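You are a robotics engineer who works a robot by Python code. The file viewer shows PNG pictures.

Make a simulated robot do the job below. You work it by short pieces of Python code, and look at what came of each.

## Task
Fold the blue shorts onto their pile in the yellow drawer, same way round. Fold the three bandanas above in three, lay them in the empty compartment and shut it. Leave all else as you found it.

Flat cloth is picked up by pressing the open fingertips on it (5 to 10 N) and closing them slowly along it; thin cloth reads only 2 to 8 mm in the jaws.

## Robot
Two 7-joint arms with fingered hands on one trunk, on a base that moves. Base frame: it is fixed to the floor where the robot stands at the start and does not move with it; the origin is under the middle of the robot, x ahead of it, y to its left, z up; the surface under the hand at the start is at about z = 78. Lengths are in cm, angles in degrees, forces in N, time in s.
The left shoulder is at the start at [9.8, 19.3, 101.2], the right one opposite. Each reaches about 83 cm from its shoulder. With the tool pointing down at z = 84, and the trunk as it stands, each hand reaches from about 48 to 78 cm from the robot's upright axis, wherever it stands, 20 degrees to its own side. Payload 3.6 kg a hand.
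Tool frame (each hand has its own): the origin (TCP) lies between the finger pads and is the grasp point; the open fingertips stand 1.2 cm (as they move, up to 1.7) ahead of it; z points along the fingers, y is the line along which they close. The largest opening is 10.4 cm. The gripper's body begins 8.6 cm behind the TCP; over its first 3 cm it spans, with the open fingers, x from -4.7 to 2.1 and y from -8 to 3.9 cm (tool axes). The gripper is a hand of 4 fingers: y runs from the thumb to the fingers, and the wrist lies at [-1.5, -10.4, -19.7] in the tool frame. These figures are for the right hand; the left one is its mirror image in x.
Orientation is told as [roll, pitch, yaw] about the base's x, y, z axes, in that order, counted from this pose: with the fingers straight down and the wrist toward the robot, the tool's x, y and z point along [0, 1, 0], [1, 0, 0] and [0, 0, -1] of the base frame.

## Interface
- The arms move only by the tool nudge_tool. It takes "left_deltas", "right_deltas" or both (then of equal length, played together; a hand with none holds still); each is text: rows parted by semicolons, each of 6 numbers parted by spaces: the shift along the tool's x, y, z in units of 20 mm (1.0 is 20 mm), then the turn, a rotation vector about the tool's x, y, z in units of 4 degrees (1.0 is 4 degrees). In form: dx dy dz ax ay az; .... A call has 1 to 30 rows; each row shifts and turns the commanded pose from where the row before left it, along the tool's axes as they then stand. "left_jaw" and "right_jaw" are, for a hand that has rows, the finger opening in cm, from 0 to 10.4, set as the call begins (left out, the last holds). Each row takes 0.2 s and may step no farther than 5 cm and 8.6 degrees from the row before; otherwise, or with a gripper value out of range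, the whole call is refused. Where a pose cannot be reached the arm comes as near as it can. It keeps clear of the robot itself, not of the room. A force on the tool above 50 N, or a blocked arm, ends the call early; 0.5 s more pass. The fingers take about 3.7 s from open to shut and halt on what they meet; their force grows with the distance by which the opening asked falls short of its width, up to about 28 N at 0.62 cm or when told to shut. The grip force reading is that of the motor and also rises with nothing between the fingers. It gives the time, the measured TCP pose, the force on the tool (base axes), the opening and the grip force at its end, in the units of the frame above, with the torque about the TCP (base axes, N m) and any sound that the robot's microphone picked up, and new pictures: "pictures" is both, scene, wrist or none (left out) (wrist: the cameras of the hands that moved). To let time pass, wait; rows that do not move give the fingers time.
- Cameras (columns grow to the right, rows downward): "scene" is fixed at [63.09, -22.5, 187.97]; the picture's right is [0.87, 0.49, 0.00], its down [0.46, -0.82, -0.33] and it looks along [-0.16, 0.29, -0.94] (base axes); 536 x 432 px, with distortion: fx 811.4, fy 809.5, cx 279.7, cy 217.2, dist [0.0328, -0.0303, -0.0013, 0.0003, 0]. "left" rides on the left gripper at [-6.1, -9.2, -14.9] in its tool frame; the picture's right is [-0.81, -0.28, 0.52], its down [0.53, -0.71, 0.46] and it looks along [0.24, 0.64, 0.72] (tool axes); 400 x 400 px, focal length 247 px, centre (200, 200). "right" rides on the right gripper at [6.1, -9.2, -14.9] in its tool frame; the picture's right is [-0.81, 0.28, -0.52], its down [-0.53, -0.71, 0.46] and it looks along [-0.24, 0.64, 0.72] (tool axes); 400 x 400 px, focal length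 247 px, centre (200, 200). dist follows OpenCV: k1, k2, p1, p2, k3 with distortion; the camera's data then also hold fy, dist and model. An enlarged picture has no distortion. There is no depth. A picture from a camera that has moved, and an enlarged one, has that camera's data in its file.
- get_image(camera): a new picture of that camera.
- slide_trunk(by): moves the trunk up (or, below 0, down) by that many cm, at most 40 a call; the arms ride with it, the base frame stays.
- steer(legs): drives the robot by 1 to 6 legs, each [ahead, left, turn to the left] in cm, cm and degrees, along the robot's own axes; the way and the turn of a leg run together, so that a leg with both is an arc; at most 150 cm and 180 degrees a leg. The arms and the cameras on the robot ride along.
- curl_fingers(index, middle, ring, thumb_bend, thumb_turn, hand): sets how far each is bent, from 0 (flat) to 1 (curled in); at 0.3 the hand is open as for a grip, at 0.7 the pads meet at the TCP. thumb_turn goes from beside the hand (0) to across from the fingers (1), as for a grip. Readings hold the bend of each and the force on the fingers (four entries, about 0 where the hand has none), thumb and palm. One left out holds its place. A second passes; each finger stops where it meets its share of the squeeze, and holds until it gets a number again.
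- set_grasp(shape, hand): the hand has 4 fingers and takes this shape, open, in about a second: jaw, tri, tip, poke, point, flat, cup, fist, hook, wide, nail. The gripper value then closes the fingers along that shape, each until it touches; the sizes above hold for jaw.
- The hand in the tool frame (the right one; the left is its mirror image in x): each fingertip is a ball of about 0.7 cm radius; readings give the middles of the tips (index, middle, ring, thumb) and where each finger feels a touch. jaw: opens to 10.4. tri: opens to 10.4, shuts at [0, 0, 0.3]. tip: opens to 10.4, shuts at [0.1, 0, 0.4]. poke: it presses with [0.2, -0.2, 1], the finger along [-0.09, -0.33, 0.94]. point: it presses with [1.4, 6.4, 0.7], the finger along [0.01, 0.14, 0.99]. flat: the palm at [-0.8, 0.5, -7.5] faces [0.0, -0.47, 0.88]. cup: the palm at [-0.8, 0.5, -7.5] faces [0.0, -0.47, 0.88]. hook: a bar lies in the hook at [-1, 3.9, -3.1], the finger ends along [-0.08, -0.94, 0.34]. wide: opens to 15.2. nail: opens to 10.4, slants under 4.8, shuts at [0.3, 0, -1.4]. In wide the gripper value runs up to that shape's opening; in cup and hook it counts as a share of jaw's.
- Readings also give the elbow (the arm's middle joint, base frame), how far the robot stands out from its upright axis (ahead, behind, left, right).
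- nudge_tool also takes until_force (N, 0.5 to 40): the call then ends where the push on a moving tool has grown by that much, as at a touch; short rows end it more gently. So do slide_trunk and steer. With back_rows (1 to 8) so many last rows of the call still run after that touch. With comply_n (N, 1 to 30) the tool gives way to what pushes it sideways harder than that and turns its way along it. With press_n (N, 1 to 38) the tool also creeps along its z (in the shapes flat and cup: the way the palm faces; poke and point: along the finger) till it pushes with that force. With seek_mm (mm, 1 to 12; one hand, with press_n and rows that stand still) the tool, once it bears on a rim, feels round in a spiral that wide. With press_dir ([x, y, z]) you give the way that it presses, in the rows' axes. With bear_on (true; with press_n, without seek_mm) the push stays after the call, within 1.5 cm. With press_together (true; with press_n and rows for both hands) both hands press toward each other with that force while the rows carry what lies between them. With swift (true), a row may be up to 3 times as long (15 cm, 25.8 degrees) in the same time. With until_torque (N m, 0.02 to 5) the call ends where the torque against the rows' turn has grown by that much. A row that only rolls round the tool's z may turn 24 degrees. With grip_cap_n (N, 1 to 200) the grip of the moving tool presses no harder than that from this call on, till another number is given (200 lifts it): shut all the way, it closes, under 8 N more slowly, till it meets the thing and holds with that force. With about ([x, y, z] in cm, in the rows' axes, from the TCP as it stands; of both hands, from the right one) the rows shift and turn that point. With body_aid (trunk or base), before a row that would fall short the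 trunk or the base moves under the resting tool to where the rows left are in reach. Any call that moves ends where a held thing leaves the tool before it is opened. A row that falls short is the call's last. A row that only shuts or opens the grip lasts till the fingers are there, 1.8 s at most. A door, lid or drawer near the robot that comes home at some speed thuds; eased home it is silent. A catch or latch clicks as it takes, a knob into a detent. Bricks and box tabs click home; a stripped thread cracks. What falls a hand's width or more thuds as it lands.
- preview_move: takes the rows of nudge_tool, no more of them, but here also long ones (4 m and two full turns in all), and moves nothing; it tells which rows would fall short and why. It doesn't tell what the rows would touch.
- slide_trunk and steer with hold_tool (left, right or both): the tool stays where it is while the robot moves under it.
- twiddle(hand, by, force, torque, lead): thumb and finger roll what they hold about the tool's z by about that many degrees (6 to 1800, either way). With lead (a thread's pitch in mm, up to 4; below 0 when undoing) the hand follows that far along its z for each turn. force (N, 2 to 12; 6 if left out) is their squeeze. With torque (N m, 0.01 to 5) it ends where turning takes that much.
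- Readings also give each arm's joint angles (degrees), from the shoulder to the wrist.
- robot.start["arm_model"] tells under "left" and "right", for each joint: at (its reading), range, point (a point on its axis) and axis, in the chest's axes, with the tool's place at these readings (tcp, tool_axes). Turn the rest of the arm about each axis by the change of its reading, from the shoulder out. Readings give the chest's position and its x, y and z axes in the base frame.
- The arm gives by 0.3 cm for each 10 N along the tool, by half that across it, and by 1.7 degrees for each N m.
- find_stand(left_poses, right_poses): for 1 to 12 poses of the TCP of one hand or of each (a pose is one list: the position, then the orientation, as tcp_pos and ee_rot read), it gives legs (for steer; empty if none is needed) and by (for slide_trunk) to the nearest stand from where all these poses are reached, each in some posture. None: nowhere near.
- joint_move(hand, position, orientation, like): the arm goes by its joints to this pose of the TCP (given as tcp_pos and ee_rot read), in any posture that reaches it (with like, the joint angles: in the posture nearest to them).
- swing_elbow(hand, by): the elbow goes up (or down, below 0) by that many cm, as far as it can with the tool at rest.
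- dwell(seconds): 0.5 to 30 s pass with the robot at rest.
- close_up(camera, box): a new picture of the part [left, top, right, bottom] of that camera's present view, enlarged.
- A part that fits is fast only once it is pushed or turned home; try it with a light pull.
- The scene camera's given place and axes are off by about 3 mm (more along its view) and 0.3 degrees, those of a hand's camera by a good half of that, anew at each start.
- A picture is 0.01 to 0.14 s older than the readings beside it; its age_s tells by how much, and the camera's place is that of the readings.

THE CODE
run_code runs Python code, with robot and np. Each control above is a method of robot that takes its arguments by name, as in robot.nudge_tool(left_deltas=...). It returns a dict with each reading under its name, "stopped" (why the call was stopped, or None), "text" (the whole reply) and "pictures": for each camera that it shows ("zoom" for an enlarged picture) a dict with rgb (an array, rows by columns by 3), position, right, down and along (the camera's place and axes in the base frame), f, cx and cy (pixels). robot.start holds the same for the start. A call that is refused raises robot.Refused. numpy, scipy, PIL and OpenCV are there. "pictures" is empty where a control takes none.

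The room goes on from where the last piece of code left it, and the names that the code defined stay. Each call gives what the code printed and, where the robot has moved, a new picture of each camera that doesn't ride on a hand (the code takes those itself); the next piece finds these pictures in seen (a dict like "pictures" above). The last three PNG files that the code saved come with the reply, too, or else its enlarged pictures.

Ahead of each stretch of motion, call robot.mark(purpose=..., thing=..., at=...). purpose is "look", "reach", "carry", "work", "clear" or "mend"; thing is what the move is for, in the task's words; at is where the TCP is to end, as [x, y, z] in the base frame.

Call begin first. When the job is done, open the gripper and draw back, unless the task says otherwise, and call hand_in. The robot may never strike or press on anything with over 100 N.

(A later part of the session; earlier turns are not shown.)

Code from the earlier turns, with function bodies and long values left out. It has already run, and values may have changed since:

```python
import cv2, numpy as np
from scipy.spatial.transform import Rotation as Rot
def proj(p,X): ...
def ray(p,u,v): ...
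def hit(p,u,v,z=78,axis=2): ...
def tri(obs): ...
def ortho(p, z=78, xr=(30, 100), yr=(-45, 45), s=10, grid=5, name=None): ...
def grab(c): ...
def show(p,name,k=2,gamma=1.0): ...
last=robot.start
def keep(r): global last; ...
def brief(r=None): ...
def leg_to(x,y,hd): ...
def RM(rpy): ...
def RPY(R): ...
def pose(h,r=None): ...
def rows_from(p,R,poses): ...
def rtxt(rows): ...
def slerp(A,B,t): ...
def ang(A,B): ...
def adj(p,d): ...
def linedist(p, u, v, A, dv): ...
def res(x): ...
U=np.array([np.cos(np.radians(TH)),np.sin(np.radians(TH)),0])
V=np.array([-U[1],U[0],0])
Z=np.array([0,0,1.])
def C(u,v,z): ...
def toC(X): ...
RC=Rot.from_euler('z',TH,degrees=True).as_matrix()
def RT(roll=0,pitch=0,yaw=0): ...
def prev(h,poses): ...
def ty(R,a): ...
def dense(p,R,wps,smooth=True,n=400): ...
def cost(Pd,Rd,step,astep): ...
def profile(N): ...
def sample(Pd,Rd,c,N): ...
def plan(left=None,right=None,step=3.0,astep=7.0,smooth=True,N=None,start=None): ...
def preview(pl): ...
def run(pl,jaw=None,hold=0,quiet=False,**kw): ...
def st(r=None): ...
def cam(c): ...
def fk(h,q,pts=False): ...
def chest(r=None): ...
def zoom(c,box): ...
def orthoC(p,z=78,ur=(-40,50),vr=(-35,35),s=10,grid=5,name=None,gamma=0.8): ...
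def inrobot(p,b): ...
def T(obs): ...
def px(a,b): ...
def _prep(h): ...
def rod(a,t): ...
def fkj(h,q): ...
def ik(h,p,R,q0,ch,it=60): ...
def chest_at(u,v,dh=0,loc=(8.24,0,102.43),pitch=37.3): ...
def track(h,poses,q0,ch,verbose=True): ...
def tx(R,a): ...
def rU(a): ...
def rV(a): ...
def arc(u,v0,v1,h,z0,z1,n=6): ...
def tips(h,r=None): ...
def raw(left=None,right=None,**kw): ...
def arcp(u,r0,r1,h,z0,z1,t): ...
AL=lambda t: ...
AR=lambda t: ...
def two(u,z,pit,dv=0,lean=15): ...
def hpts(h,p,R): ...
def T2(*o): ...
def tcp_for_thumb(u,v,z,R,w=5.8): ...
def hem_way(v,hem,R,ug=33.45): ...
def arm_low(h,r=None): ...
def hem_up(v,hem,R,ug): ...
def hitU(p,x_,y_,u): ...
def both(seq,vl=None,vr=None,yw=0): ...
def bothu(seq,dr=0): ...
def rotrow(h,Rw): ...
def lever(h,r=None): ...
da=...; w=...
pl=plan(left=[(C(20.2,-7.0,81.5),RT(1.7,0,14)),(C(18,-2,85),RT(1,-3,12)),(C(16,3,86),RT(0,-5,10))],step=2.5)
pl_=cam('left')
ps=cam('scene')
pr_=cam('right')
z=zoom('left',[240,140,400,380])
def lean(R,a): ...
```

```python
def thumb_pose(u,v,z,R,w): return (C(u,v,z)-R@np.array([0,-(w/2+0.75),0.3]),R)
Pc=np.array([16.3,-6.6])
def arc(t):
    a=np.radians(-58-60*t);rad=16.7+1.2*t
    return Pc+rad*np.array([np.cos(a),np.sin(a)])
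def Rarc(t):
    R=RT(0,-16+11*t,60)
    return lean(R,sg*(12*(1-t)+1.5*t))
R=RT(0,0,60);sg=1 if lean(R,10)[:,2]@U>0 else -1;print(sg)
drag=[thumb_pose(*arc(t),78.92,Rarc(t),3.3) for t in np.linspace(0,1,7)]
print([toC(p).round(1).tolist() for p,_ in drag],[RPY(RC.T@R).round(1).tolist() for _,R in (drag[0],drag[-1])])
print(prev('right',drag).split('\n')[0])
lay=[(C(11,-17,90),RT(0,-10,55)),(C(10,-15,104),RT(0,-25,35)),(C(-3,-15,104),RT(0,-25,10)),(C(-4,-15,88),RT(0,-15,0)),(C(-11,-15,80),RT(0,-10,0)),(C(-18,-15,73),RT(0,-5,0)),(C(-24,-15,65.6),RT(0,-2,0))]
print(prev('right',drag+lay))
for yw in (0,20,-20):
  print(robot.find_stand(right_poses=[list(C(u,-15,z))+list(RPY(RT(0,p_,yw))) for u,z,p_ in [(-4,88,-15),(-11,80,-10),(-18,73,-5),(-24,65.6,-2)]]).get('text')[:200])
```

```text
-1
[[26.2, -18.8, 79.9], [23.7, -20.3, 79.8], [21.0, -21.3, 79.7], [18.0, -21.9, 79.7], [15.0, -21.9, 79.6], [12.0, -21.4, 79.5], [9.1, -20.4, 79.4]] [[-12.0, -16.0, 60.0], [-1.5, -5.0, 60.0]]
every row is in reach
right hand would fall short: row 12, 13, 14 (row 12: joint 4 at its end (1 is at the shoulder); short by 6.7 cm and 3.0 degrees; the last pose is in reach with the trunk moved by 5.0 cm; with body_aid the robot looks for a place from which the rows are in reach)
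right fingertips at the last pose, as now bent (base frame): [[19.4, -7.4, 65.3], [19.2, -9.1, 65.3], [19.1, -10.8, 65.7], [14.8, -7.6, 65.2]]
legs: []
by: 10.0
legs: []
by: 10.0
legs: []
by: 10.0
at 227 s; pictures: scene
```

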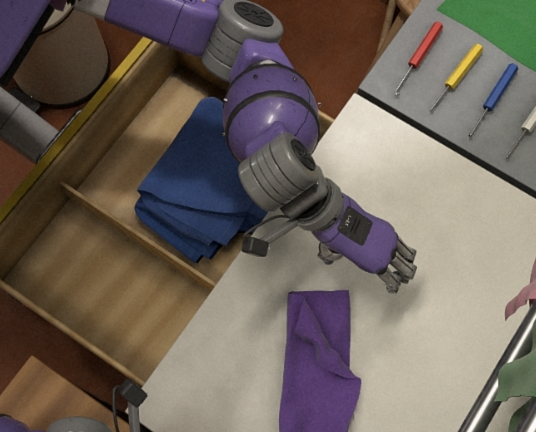

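```python
p0,R0=drag[0]
robot.mark(purpose='reach',thing='purple bandana',at=p0.tolist())
pl=plan(right=[(p0+np.array([0,0,3.5])-2*U-2.5*V,slerp(pose('right')[1],R0,0.8)),(p0+0.5*Z,R0)],step=2.5)
print(preview(pl)[:100])
r=run(pl,jaw={'right':3.3},hold=1)
r=raw(right=[np.zeros(6)]*5,press_n=3)
print(tips('right'),lever('right'))
pr_=cam('right'); a=orthoC(pr_,78.4,(5,35),(-30,0),20,name='o.png',gamma=0.6)
```

```text
every row is in reach
t 229.7 base [-9.71, -0.06, -4.6] trunk [-24.1, 29.5] stopped: None
  left uvz [16.02  2.99 85.69] rpy [ 0.4 -5.2 10.2] F [0.0, -0.2, -0.3] w 7.68 gf 0.0 q [102, 23, -45, 90, 27, -96, 48]
  right uvz [ 26.08 -18.71  80.48] rpy [-12.2 -16.1  60.3] F [0.3, 0.0, 0.2] w 3.0 gf 0.0 q [115, 19, -65, 39, 101, -49, -58]
  >> right joints allow a turn about the tool's z of: [10.0, -10.0] | stops so far: 1
t 230.9 base [-9.71, -0.06, -4.6] trunk [-24.1, 29.5] stopped: None
  left uvz [16.    2.99 85.7 ] rpy [ 0.4 -5.2 10.2] F [0.0, -0.3, -0.3] w 7.68 gf 0.1 q [102, 23, -45, 90, 27, -96, 48]
  right uvz [ 26.24 -18.62  80.06] rpy [-12.2 -16.   60.3] F [-0.4, -0.2, 2.8] w 3.04 gf 0.0 q [114, 18, -65, 38, 101, -49, -60]
[[ 26.96 -16.27  80.16]
 [ 28.36 -17.25  80.54]
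 [ 29.63 -18.08  81.2 ]
 [ 25.15 -20.53  79.14]] (-3.48, 2.8)
at 231 s; pictures: scene, o.png
```

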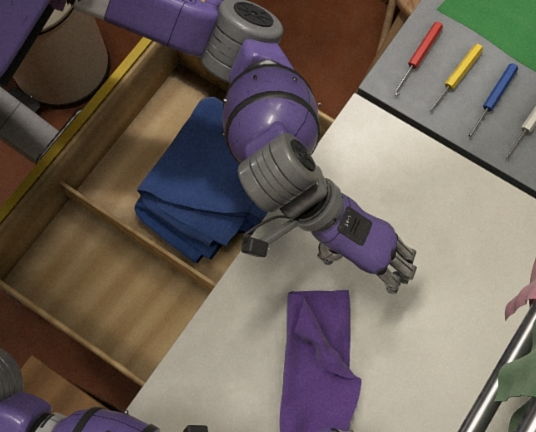

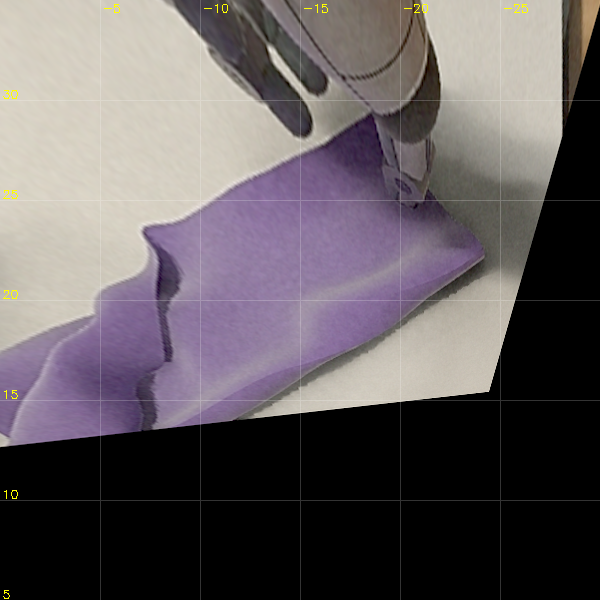

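```python
def dragposes(ts,z0,z1):
    return [thumb_pose(*arc(t),z0+(z1-z0)*(t-ts[0])/(ts[-1]-ts[0]),Rarc(t),3.1) for t in ts[1:]]
robot.mark(purpose='carry',thing='purple bandana: swing its end toward me',at=drag[-1][0].tolist())
ps_=dragposes([0,0.04,0.1,0.18,0.26,0.33,0.38],79.12,79.07)
r=run({'right':ps_},press_n=3,press_dir=(pose('right')[1].T@(-Z)).round(3).tolist())
print(tips('right'))
pr_=cam('right'); a=orthoC(pr_,78.4,(0,35),(-30,8),20,name='o.png',gamma=0.6)
ps=cam('scene'); a=orthoC(ps,78.5,(0,35),(-30,8),20,name='o2.png',gamma=0.6)
```

```text
t 232.6 base [-9.71, -0.06, -4.6] trunk [-24.1, 29.5] stopped: None
  left uvz [16.01  3.   85.69] rpy [ 0.4 -5.2 10.2] F [0.1, -0.2, -0.4] w 7.68 gf 0.0 q [102, 23, -45, 90, 27, -96, 48]
  right uvz [ 20.15 -21.63  79.91] rpy [ -8.  -11.9  59.7] F [0.9, -0.4, 3.2] w 3.28 gf 0.1 q [112, 32, -68, 62, 96, -52, -43]
  >> right joints allow a turn about the tool's z of: [150.0, -30.0] | stops so far: 1
[[ 20.85 -19.28  79.88]
 [ 22.29 -20.23  80.14]
 [ 23.63 -21.04  80.7 ]
 [ 19.02 -23.69  79.03]]
at 233 s; pictures: scene, o.png, o2.png
```

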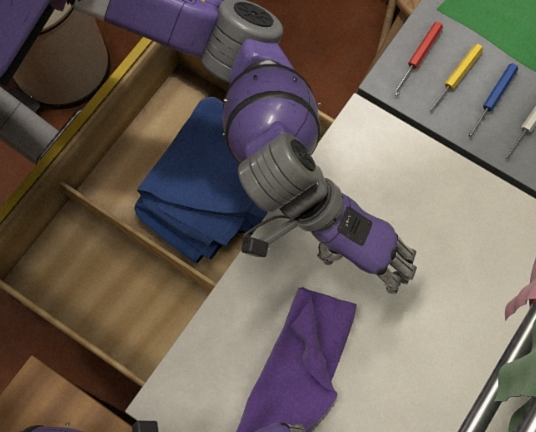

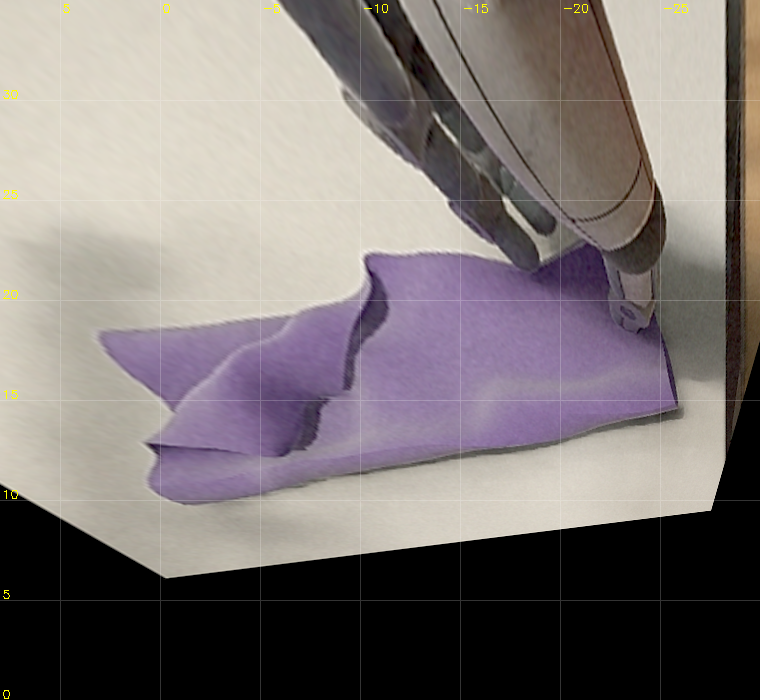

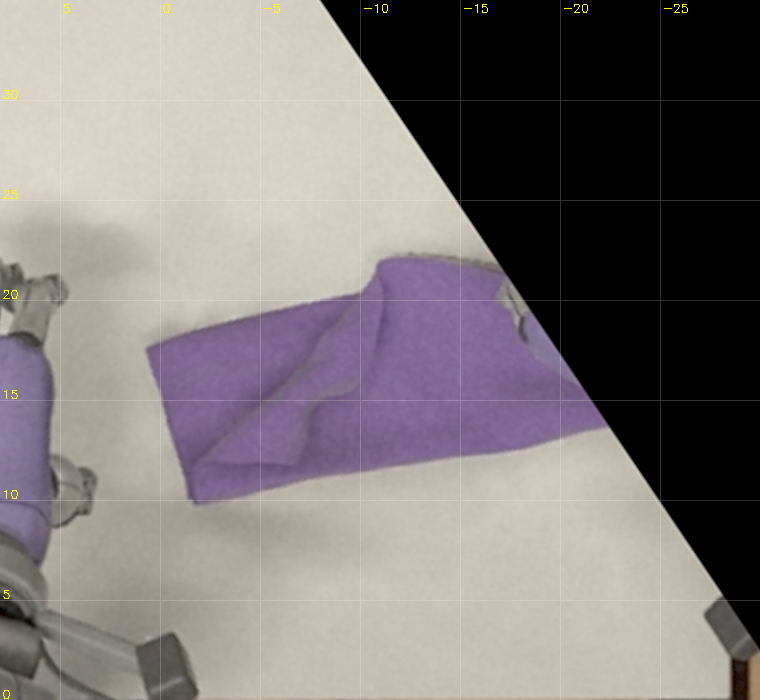

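```python
ps_=dragposes([0.38,0.42,0.48,0.56,0.64,0.72,0.8,0.88,0.95,1.0],79.03,78.93)
r=run({'right':ps_},press_n=3,press_dir=(pose('right')[1].T@(-Z)).round(3).tolist())
print(tips('right'))
pr_=cam('right'); a=orthoC(pr_,78.4,(0,35),(-30,8),20,name='o.png',gamma=0.6); show(pr_,'r.png',2.2,0.7)
ps=cam('scene'); a=orthoC(ps,78.5,(0,35),(-30,8),20,name='o2.png',gamma=0.6)
```

```text
t 234.9 base [-9.71, -0.06, -4.6] trunk [-24.1, 29.5] stopped: None
  left uvz [16.01  3.   85.69] rpy [ 0.4 -5.2 10.2] F [0.0, -0.1, -0.2] w 7.68 gf 0.0 q [102, 23, -45, 90, 27, -96, 48]
  right uvz [  8.99 -20.56  79.53] rpy [-1.4 -4.9 60.4] F [0.8, -0.1, 3.3] w 3.2 gf 0.0 q [110, 45, -70, 91, 90, -58, -21]
  >> right joints allow a turn about the tool's z of: [200.0, -90.0] | stops so far: 1
[[  9.69 -18.13  79.3 ]
 [ 11.09 -19.1   79.35]
 [ 12.52 -19.84  79.73]
 [  7.95 -22.62  79.01]]
at 235 s; pictures: scene, o.png, r.png, o2.png
```

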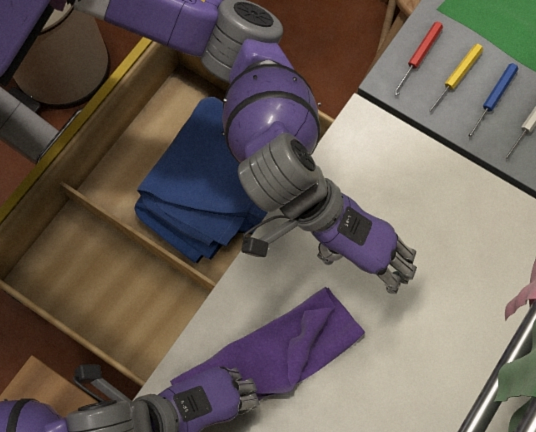

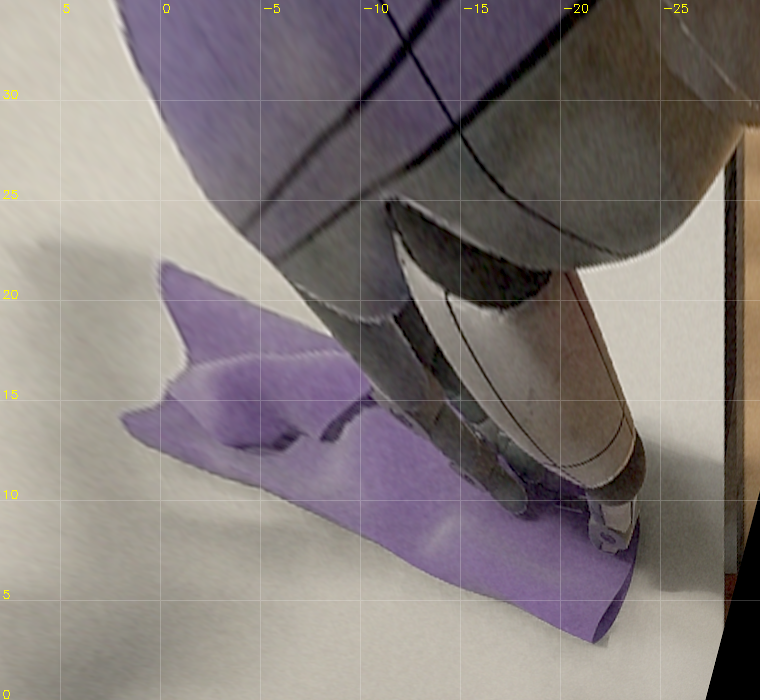

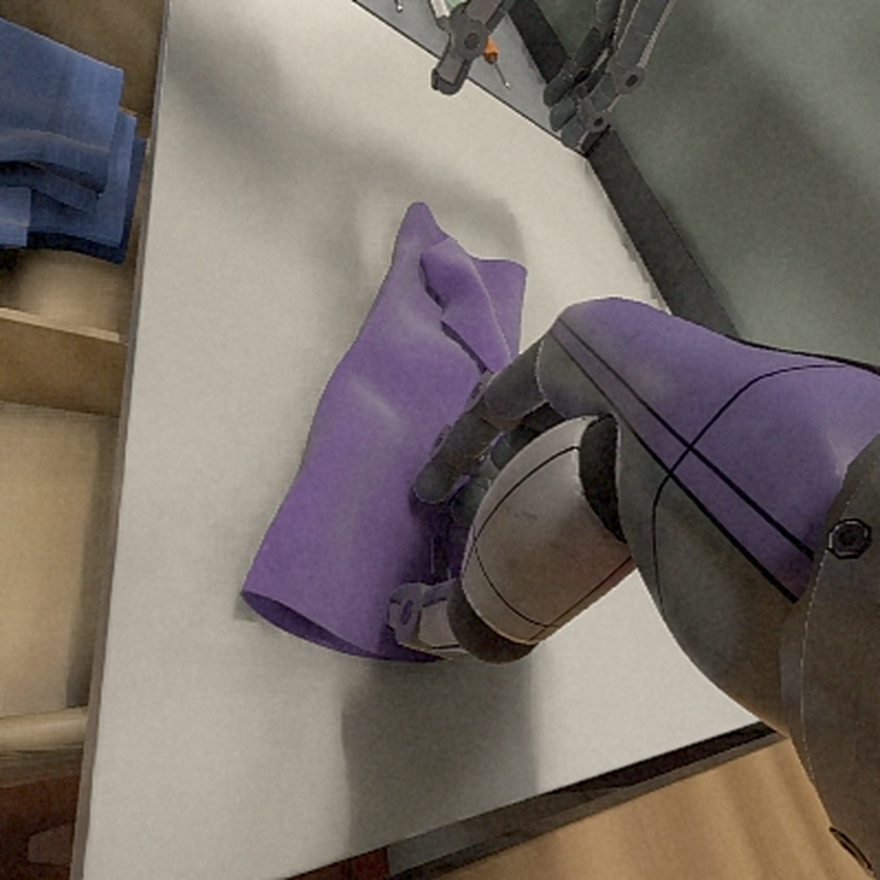

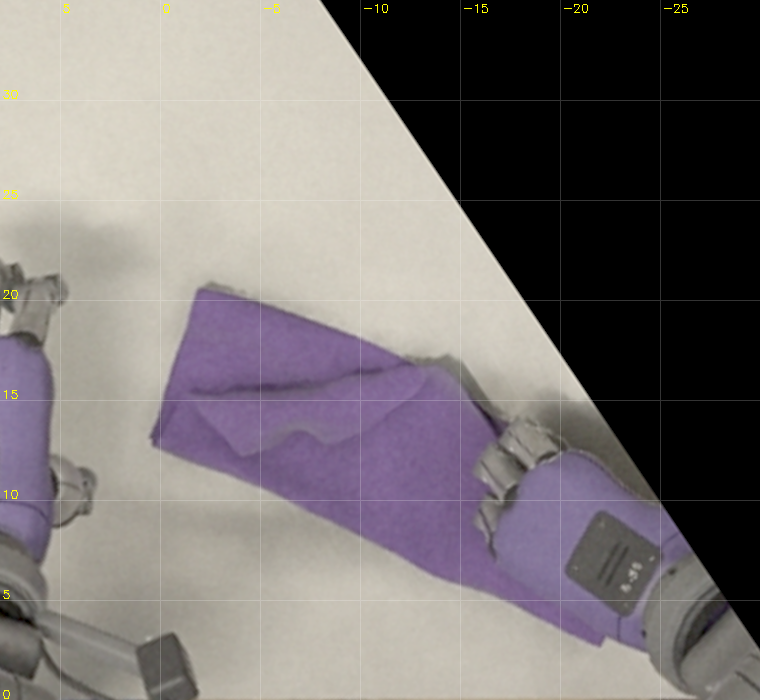

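```python
robot.mark(purpose='reach',thing='purple bandana: pinch its end',at=C(9,-20.4,79.3).tolist())
p1,R1=thumb_pose(7.95,-22.62,78.97,RT(-1.5,-1.0,65),3.2)
r=run(plan(right=[(p1,R1)],N=2),hold=2,press_n=7)
print(tips('right'),lever('right'))
for k in range(3):
    lv=lever('right')
    if abs(lv[0])<1.1: break
    r=keep(robot.nudge_tool(right_deltas=rtxt([np.array([0,0,0,-np.sign(lv[0])*0.6/4,0,0]),np.zeros(6)]),press_n=7))
    print(RPY(RC.T@pose('right')[1]).round(1),lever('right'),tips('right')[:,2])
```

```text
t 236.2 base [-9.71, -0.06, -4.6] trunk [-24.1, 29.5] stopped: None
  left uvz [15.98  3.   85.71] rpy [ 0.4 -5.2 10.2] F [-0.1, -0.2, -0.1] w 7.68 gf 0.1 q [102, 23, -45, 90, 27, -96, 48]
  right uvz [  8.96 -20.35  79.42] rpy [-1.8 -1.3 64.9] F [1.2, -0.6, 7.8] w 3.2 gf 0.0 q [111, 42, -70, 88, 92, -62, -26]
  >> right joints allow a turn about the tool's z of: [200.0, -80.0] | stops so far: 1
[[  9.46 -17.9   79.04]
 [ 10.91 -18.54  79.21]
 [ 12.43 -19.35  79.49]
 [  7.98 -22.54  79.07]] (-2.21, 7.8)
[-1.7 -0.7 64.8] (1.4, 6.2) [78.95 79.   79.4  79.  ]
[-1.5 -1.2 64.8] (-0.91, 7.8) [79.02 79.13 79.45 79.05]
at 238 s; pictures: scene
```

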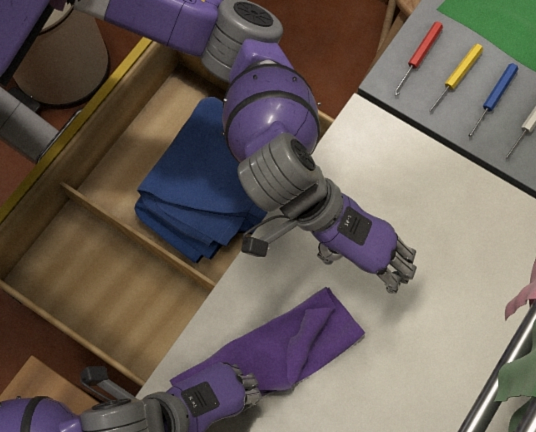

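```python
r=raw(right=[np.array([0,0,0,0.2/4,0,0])]+[np.zeros(6)]*7,right_jaw=0,press_n=7)
print(tips('right'),lever('right'),r['right_finger forces'])
z=zoom('right',[90,150,290,350]); show(z,'z.png',1.5,0.7)
pl_=cam('left'); show(pl_,'l.png',2,0.7)
```

```text
t 239.8 base [-9.71, -0.06, -4.6] trunk [-24.1, 29.5] stopped: None
  left uvz [15.98  3.   85.71] rpy [ 0.4 -5.2 10.2] F [0.0, -0.1, -0.2] w 7.68 gf 0.1 q [102, 23, -45, 90, 27, -96, 48]
  right uvz [  8.88 -20.38  79.39] rpy [-1.4 -1.1 64.8] F [-1.0, -0.5, 6.5] w 0.0 gf 10.1 q [111, 42, -70, 87, 92, -63, -26]
[[  8.2  -20.26  79.03]
 [  9.98 -20.54  78.96]
 [ 11.46 -21.55  79.41]
 [  8.66 -21.12  79.01]] (-0.42, 6.5) [0.0, 0.1, 0.0, 0.0, 0.0, 0.0]
at 240 s; pictures: scene, z.png, l.png
```

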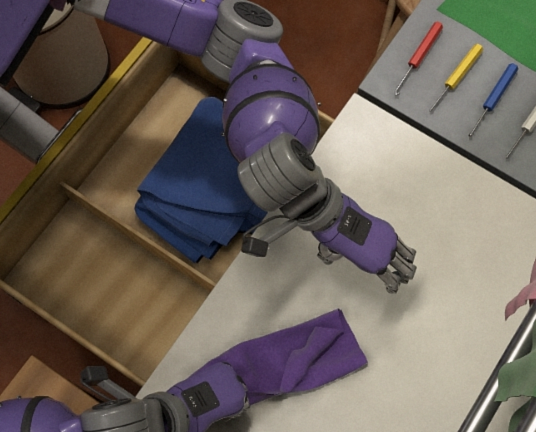

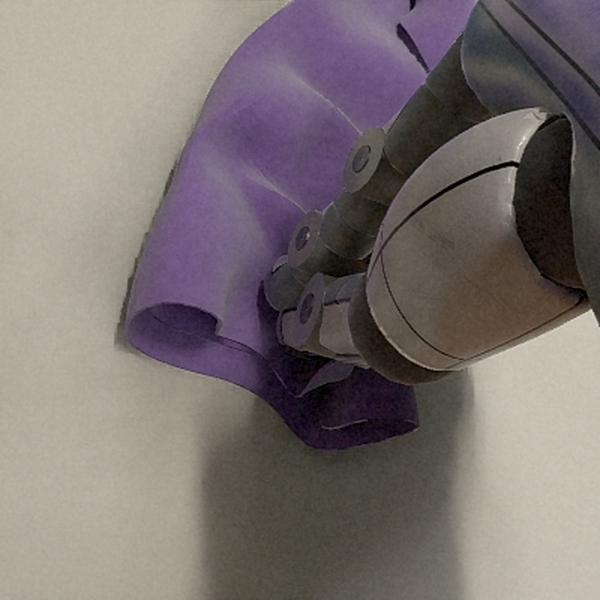

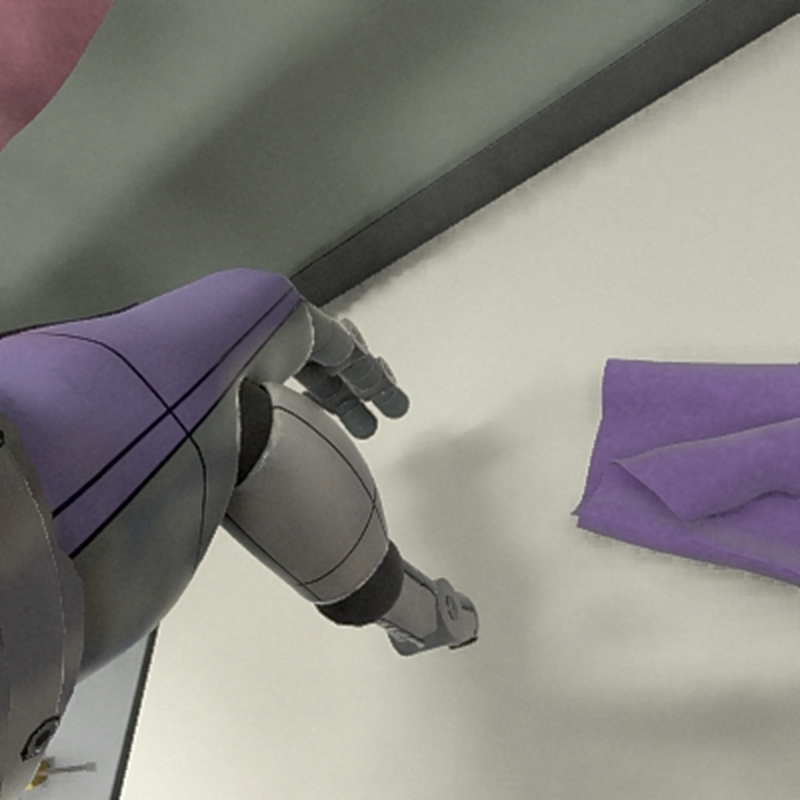

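```python
robot.mark(purpose='carry',thing='purple bandana',at=C(11,-15,93).tolist())
p,R=pose('right')
r=run({'right':[(p+dz*Z+du*(0.4*U+0.9*V),R) for dz,du in ((0.6,0),(1.5,0.05),(2.7,0.2),(4,0.5))]})
z=zoom('right',[70,130,310,370]); show(z,'z.png',1.5,0.7)
z=zoom('scene',[140,280,400,432]); show(z,'z2.png',1.5,0.7)
```

```text
t 241.4 base [-9.71, -0.06, -4.6] trunk [-24.1, 29.6] stopped: None
  left uvz [16.02  2.99 85.7 ] rpy [ 0.4 -5.2 10.2] F [0.1, -0.2, -0.2] w 7.68 gf 0.1 q [102, 23, -45, 90, 27, -96, 48]
  right uvz [  9.17 -19.96  83.02] rpy [-1.3 -1.  64.8] F [0.1, -0.1, -0.5] w 0.0 gf 9.7 q [115, 41, -68, 86, 93, -67, -24]
  >> right joints allow a turn about the tool's z of: [130.0, -80.0] | stops so far: 1
at 242 s; pictures: scene, z.png, z2.png
```

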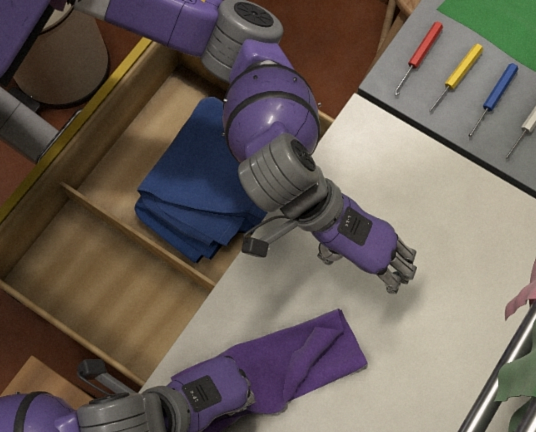

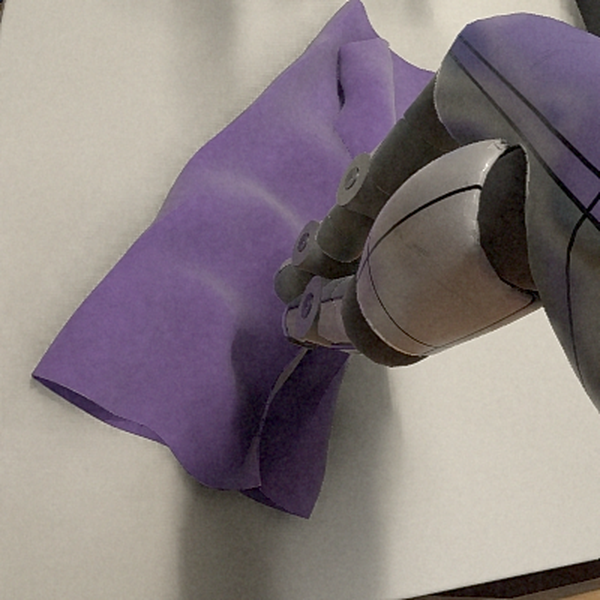

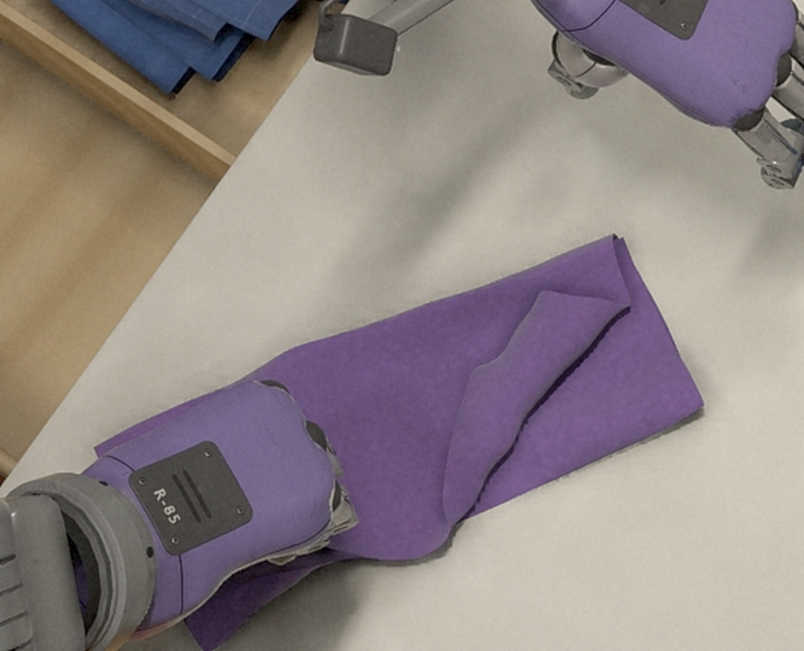

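```python
z=zoom('right',[70,130,310,370]); a=orthoC(z,78.4,(-2,25),(-30,2),26,name='o.png',gamma=0.5)
z=zoom('right',[130,220,250,340]); show(z,'z.png',1.4,0.45)
z=zoom('scene',[140,280,400,432]); a=orthoC(z,78.4,(-2,25),(-30,2),26,name='o2.png',gamma=0.5)
```

```text
at 243 s; pictures: o.png, z.png, o2.png
```

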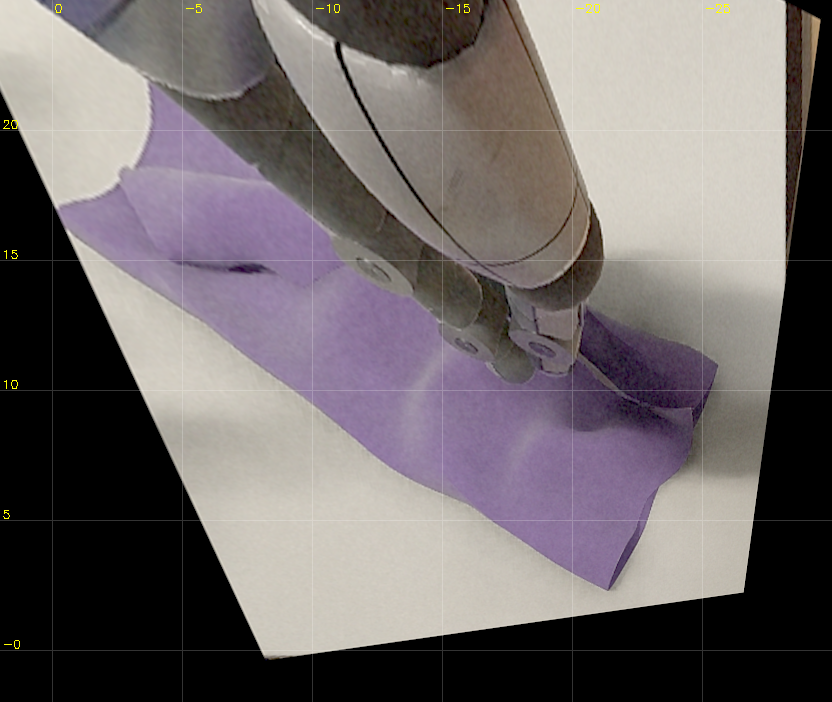

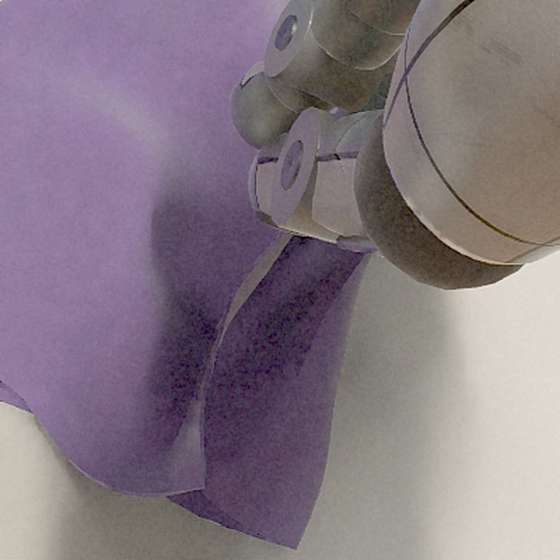

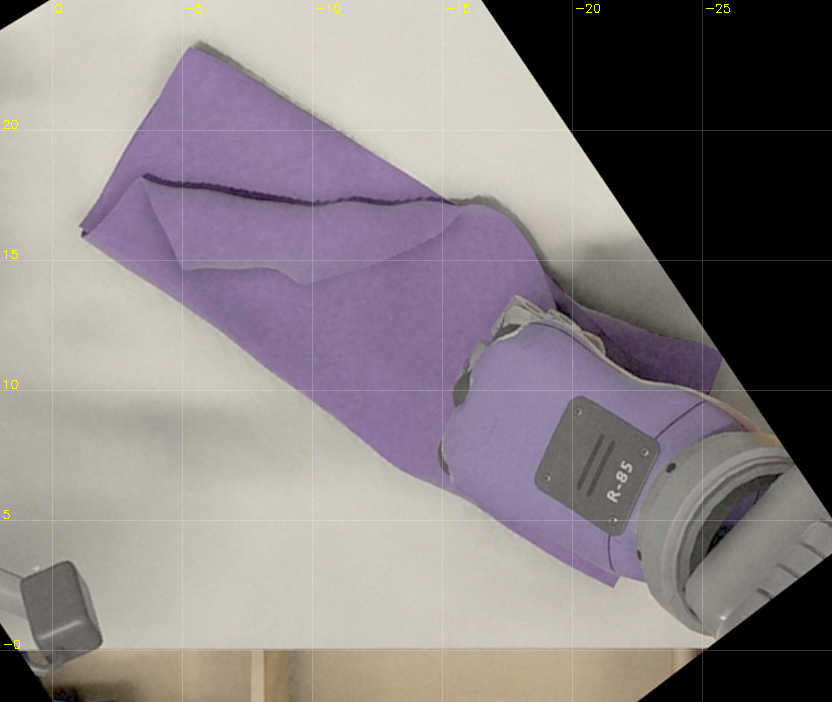

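```python
def balance(h,pn=7,tol=0.45,nmax=3,g=0.5):
    for k in range(nmax):
        lv=lever(h);half=last[h+'_gripper_width']/2+0.8
        if abs(lv[0])<tol*half: break
        keep(robot.nudge_tool(**{h+'_deltas':rtxt([np.array([0,0,0,-np.clip(lv[0]/half,-1,1)*g/4,0,0]),np.zeros(6)])},press_n=pn))
        print('  bal',RPY(RC.T@pose(h)[1]).round(1),lever(h),tips(h)[:,2])
Rp=RT(-1.0,-0.9,62.5)
robot.mark(purpose='mend',thing='purple bandana: pinch its end again',at=C(8.7,-18.5,79.4).tolist())
pl=plan(right=[(C(8.75,-18.7,81.2),Rp),(C(8.7,-18.5,79.85),Rp)],N=9)
r=run(pl,jaw={'right':5.0},quiet=True)
r=raw(right=[np.zeros(6)]*5,press_n=7)
print(tips('right'),lever('right'))
balance('right',g=0.4)
z=zoom('right',[90,150,290,350]); show(z,'z.png',1.5,0.6)
```

```text
>> right joints allow a turn about the tool's z of: [120.0, -80.0] | stops so far: 1
t 246.8 base [-9.71, -0.06, -4.6] trunk [-24.1, 29.6] stopped: None
  left uvz [15.98  3.   85.7 ] rpy [ 0.4 -5.2 10.2] F [-0.1, -0.4, -0.3] w 7.68 gf 0.2 q [102, 23, -45, 90, 27, -96, 48]
  right uvz [  8.66 -18.49  79.34] rpy [-1.4 -0.8 62.8] F [-0.3, -0.3, 7.1] w 5.03 gf 0.2 q [111, 40, -70, 89, 88, -62, -20]
[[  9.6  -15.4   78.95]
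 [ 11.09 -16.2   79.04]
 [ 12.66 -16.87  79.33]
 [  7.13 -21.47  79.01]] (-4.18, 7.1)
  bal [-1.2 -0.2 62.7] (-3.07, 5.7) [78.88 78.96 79.25 78.95]
  bal [-1.3  0.  62.6] (-3.52, 7.4) [78.99 78.94 79.22 78.94]
  bal [-1.2  0.4 62.6] (0.55, 5.8) [78.79 78.91 79.2  78.96]
at 249 s; pictures: scene, z.png
```

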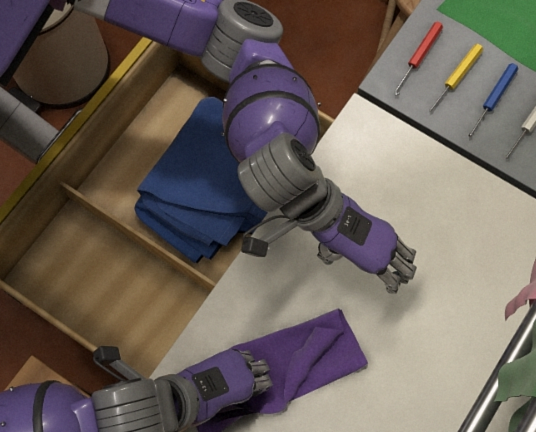

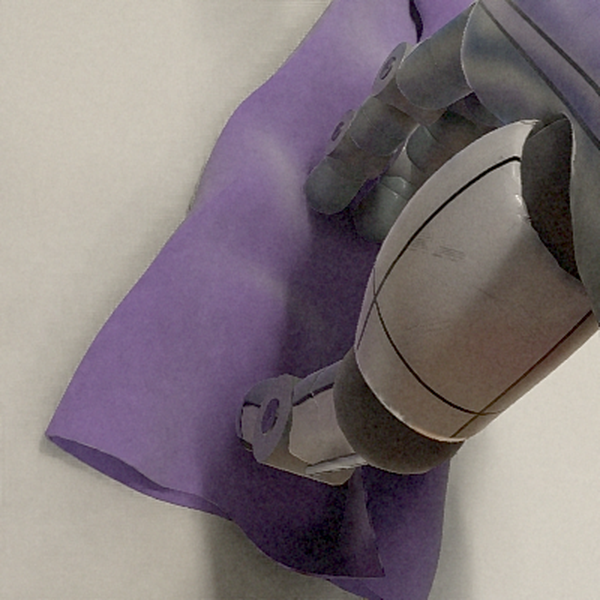

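```python
r=raw(right=[np.array([0,0,0,-0.2/4,0,0])]*3+[np.zeros(6)]*2,right_jaw=2.8,press_n=7)
print(tips('right'),lever('right'))
z=zoom('right',[90,150,290,350]); show(z,'z.png',1.5,0.6)
```

```text
t 250.9 base [-9.71, -0.06, -4.6] trunk [-24.1, 29.6] stopped: None
  left uvz [15.99  3.01 85.71] rpy [ 0.4 -5.2 10.2] F [0.0, -0.3, -0.2] w 7.68 gf 0.1 q [102, 23, -45, 90, 27, -96, 48]
  right uvz [  8.73 -18.43  79.14] rpy [-1.  -0.8 62.5] F [1.0, 0.9, 6.6] w 2.3 gf 2.3 q [111, 40, -70, 88, 88, -62, -19]
[[  8.99 -16.8   78.85]
 [ 10.51 -17.33  78.89]
 [ 11.86 -18.52  79.13]
 [  8.2  -19.43  78.99]] (1.62, 6.6)
at 251 s; pictures: scene, z.png
```

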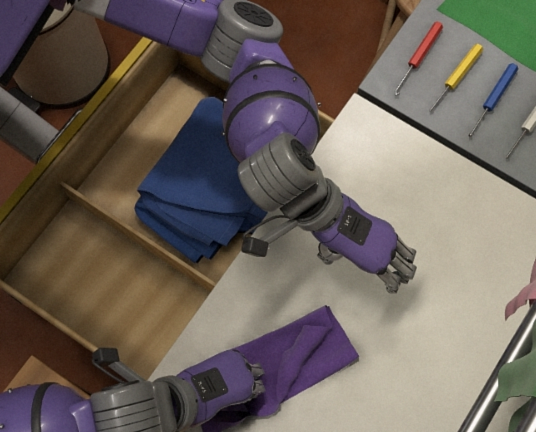

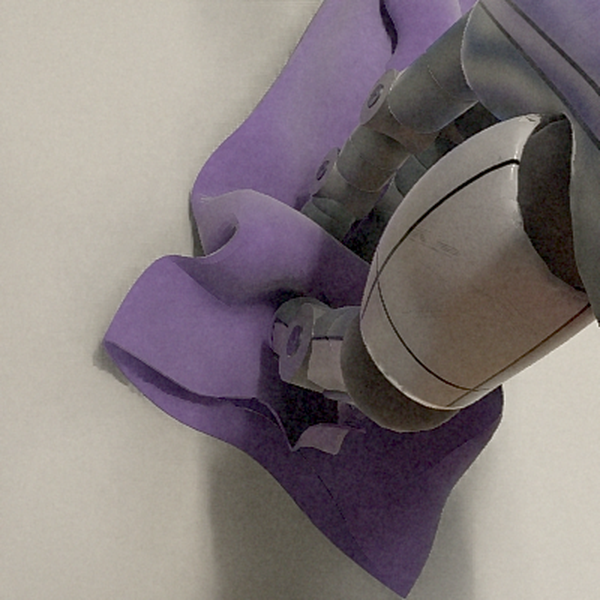

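```python
r=raw(right=[np.array([0,0,0,-0.3/4,0,0])]+[np.zeros(6)]*5,right_jaw=0,press_n=7)
print(tips('right'),lever('right'))
z=zoom('right',[90,150,290,350]); show(z,'z0.png',1.3,0.6)
robot.mark(purpose='carry',thing='purple bandana',at=C(11,-15,93).tolist())
p,R=pose('right')
r=run({'right':[(p+dz*Z+du*(0.46*U+0.89*V),R) for dz,du in ((0.6,0),(1.4,0.05),(2.4,0.2),(3.4,0.4))]})
z=zoom('right',[90,150,290,350]); show(z,'z.png',1.5,0.6)
z=zoom('scene',[140,280,400,432]); show(z,'z2.png',1.3,0.7)
```

```text
t 252.7 base [-9.71, -0.06, -4.6] trunk [-24.1, 29.6] stopped: None
  left uvz [15.98  3.   85.72] rpy [ 0.4 -5.2 10.2] F [0.0, -0.3, -0.3] w 7.68 gf 0.1 q [102, 23, -45, 90, 27, -96, 48]
  right uvz [  8.74 -18.45  79.16] rpy [-1.1 -1.1 62.4] F [0.3, -0.5, 7.9] w 1.09 gf 9.9 q [111, 40, -70, 89, 88, -62, -19]
[[  8.67 -17.44  78.88]
 [ 10.32 -18.03  78.9 ]
 [ 11.6  -19.    79.19]
 [  8.32 -18.88  79.06]] (0.68, 7.9)
t 254.2 base [-9.71, -0.06, -4.6] trunk [-24.1, 29.6] stopped: None
  left uvz [16.02  3.   85.7 ] rpy [ 0.4 -5.2 10.2] F [0.0, -0.3, -0.3] w 7.68 gf 0.0 q [102, 23, -45, 90, 27, -96, 48]
  right uvz [  8.85 -18.09  82.15] rpy [-0.8 -0.6 62.4] F [-0.1, 0.1, -0.1] w 0.97 gf 9.3 q [114, 39, -68, 88, 89, -66, -18]
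  >> right joints allow a turn about the tool's z of: [120.0, -80.0] | stops so far: 1
at 255 s; pictures: scene, z0.png, z.png, z2.png
```

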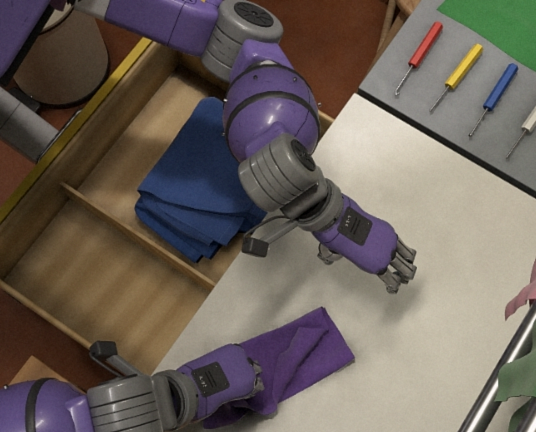

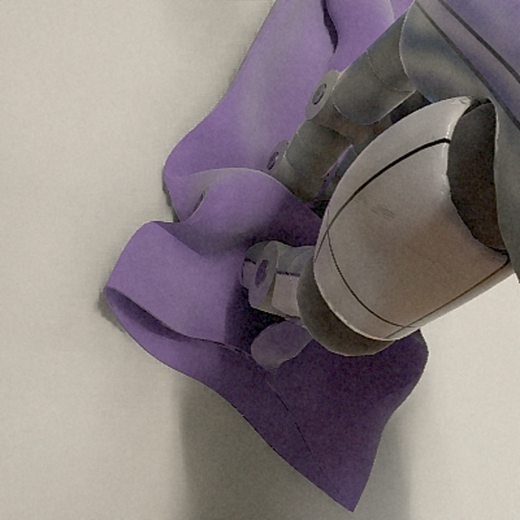

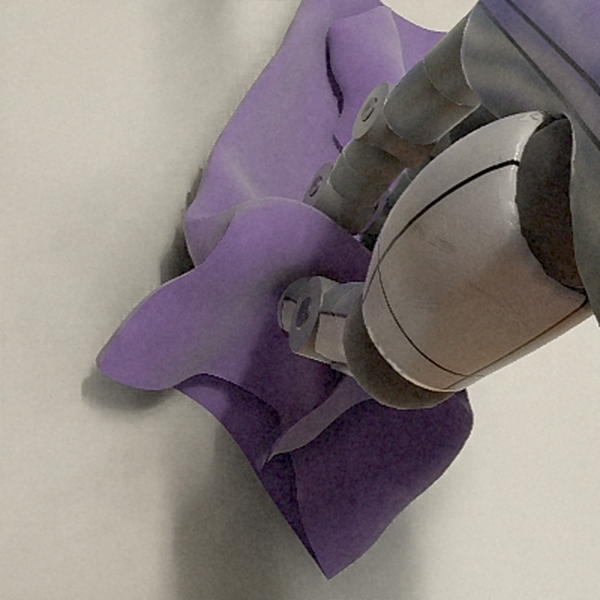

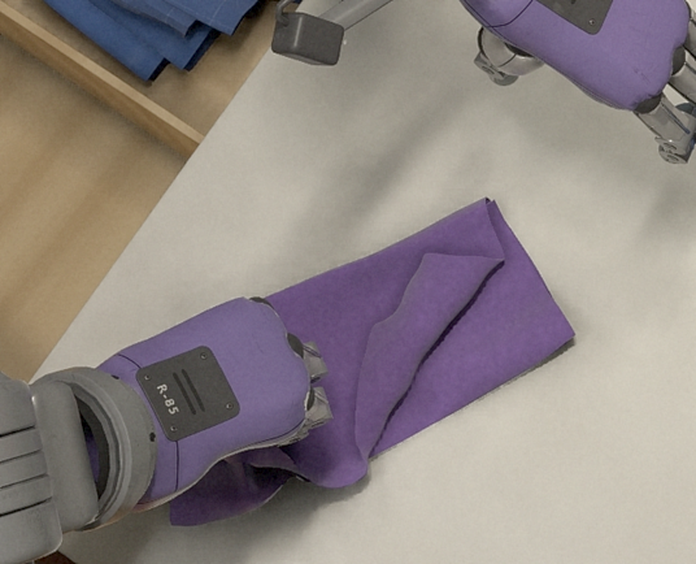

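```python
robot.mark(purpose='carry',thing='purple bandana',at=C(8.9,-18.1,92.2).tolist())
r=keep(robot.slide_trunk(by=10));st()
pl_=cam('left'); show(pl_,'l.png',2,0.7)
pr_=cam('right'); show(pr_,'r.png',2,0.6)
print(chest()[0],toC(chest()[0]))
```

```text
t 256.5 base [-9.7, -0.06, -4.6] trunk [-34.1, 19.6] stopped: None
  left uvz [16.04  3.02 95.62] rpy [-0.1 -5.2 10.3] F [-0.2, -0.2, -0.2] w 7.68 gf 0.0 q [90, 11, -28, 85, 11, -98, 33]
  right uvz [  8.88 -18.08  92.04] rpy [-1.2 -0.4 62.4] F [-0.1, -0.4, -0.4] w 0.97 gf 9.2 q [96, 28, -44, 83, 74, -82, -23]
[ -3.74  -0.59 111.96] [-45.4996393   -9.56032025 111.96      ]
at 257 s; pictures: scene, l.png, r.png
```

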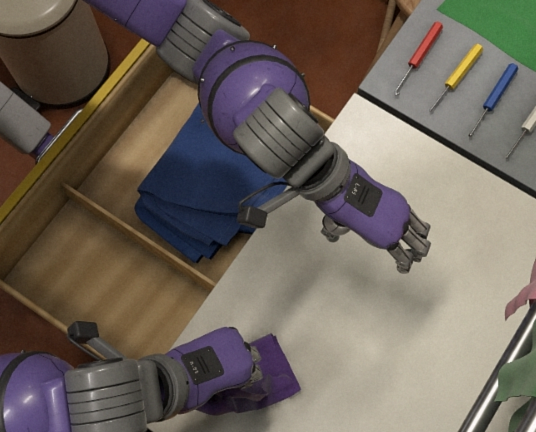

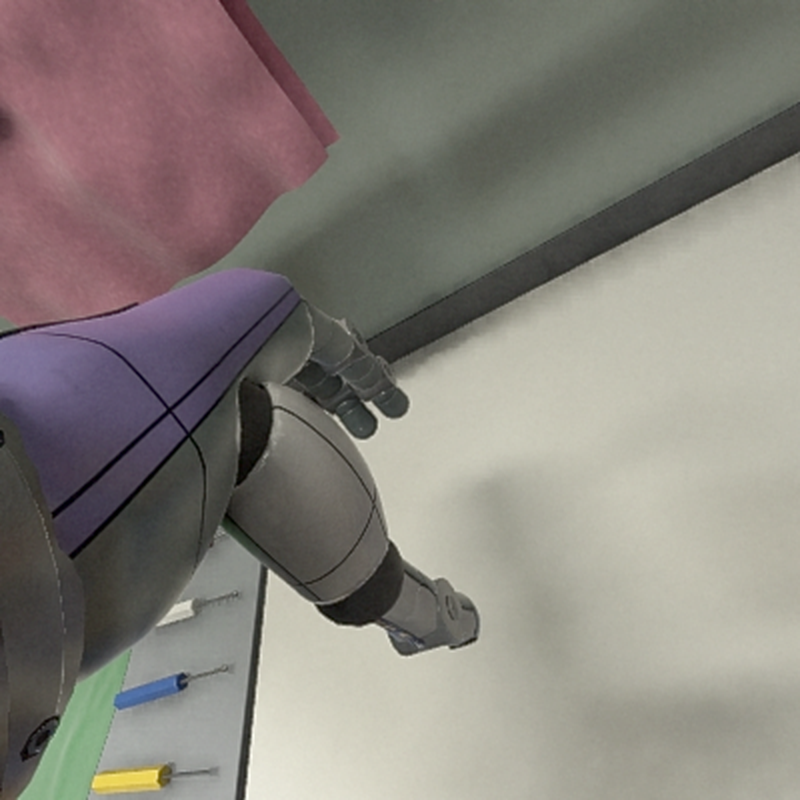

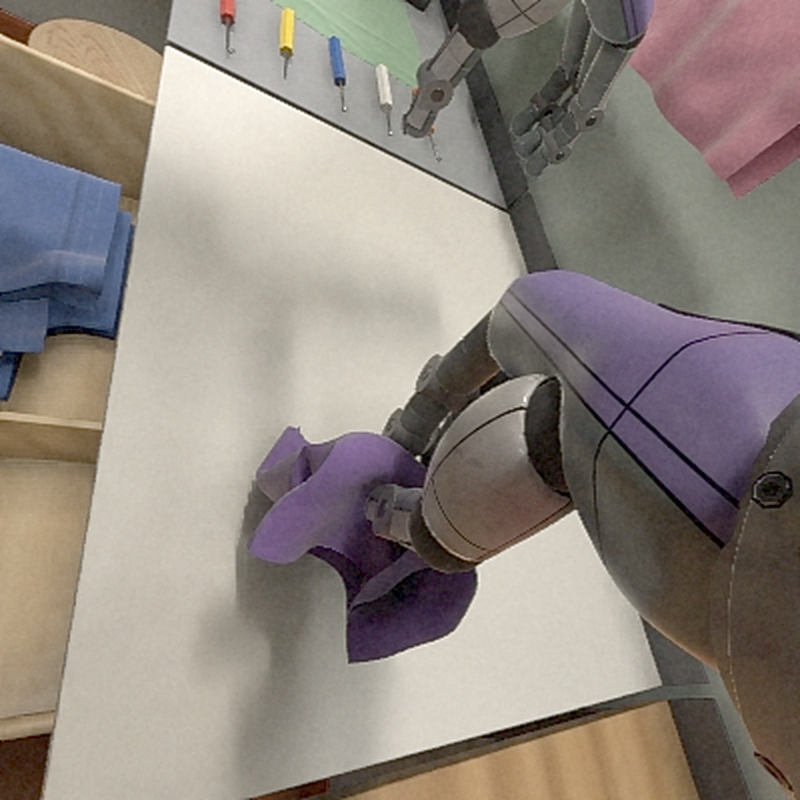

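```python
way=[(C(4,-16.8,98),RT(0,-4,40)),(C(-2,-15.2,99),RT(0,-8,12)),(C(-5,-15,94),RT(0,-8,0))]
lay=[(C(-5,-15,85),RT(0,-8,0)),(C(-11,-15,78),RT(0,-6,0)),(C(-18,-15,72),RT(0,-3,0)),(C(-24,-15,65.6),RT(0,0,0))]
print(prev('right',way+lay))
pl=plan(right=way,step=2.2,astep=6)
o=track('right',pl['right'][-1:]+lay,last['right_joint angles'],chest())
robot.mark(purpose='carry',thing='purple bandana',at=way[-1][0].tolist())
if 'every row' in preview(pl):
    r=run(pl)
    z=zoom('scene',[60,250,260,432]); show(z,'z2.png',1.3,0.6)
    pr_=cam('right'); show(pr_,'r.png',2,0.6)
```

```text
every row is in reach
right fingertips at the last pose, as now bent (base frame): [[18.2, -7.3, 65.4], [18.1, -9.0, 65.4], [17.7, -10.7, 65.7], [16.6, -7.8, 65.6]]
   right [ -5. -15.  94.] q [101, 33, -66, 135, 37, -109, 79] err 0.0 0.0 elb [-18. -44. 102.] wr [-18. -17. 112.]
   right [ -5. -15.  85.] q [97, 37, -81, 132, 25, -98, 86] err 0.0 0.0 elb [-20. -45. 100.] wr [-18. -17. 103.]
   right [-11. -15.  78.] q [91, 37, -94, 136, 13, -98, 95] err 0.0 0.0 elb [-21. -45.  97.] wr [-23. -17.  97.]
   right [-18. -15.  72.] q [82, 36, -104, 137, 2, -100, 101] err 0.0 0.0 elb [-24. -45.  93.] wr [-29. -17.  91.]
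   right [-24. -15.  66.] q [71, 35, -109, 132, -9, -98, 105] err 0.0 0.0 elb [-28. -44.  89.] wr [-34. -17.  85.]
t 260.2 base [-9.71, -0.06, -4.6] trunk [-34.1, 19.6] stopped: None
  left uvz [16.01  2.99 95.66] rpy [-0.1 -5.3 10.3] F [-0.1, -0.2, -0.4] w 7.68 gf 0.1 q [91, 11, -28, 85, 11, -98, 33]
  right uvz [ -5.05 -15.1   94.09] rpy [-0.  -8.   0.2] F [-0.5, -0.3, -0.2] w 0.97 gf 10.4 q [102, 34, -66, 135, 38, -109, 80]
  >> right joints allow a turn about the tool's z of: [80.0, -250.0] | stops so far: 1
at 261 s; pictures: scene, z2.png, r.png
```

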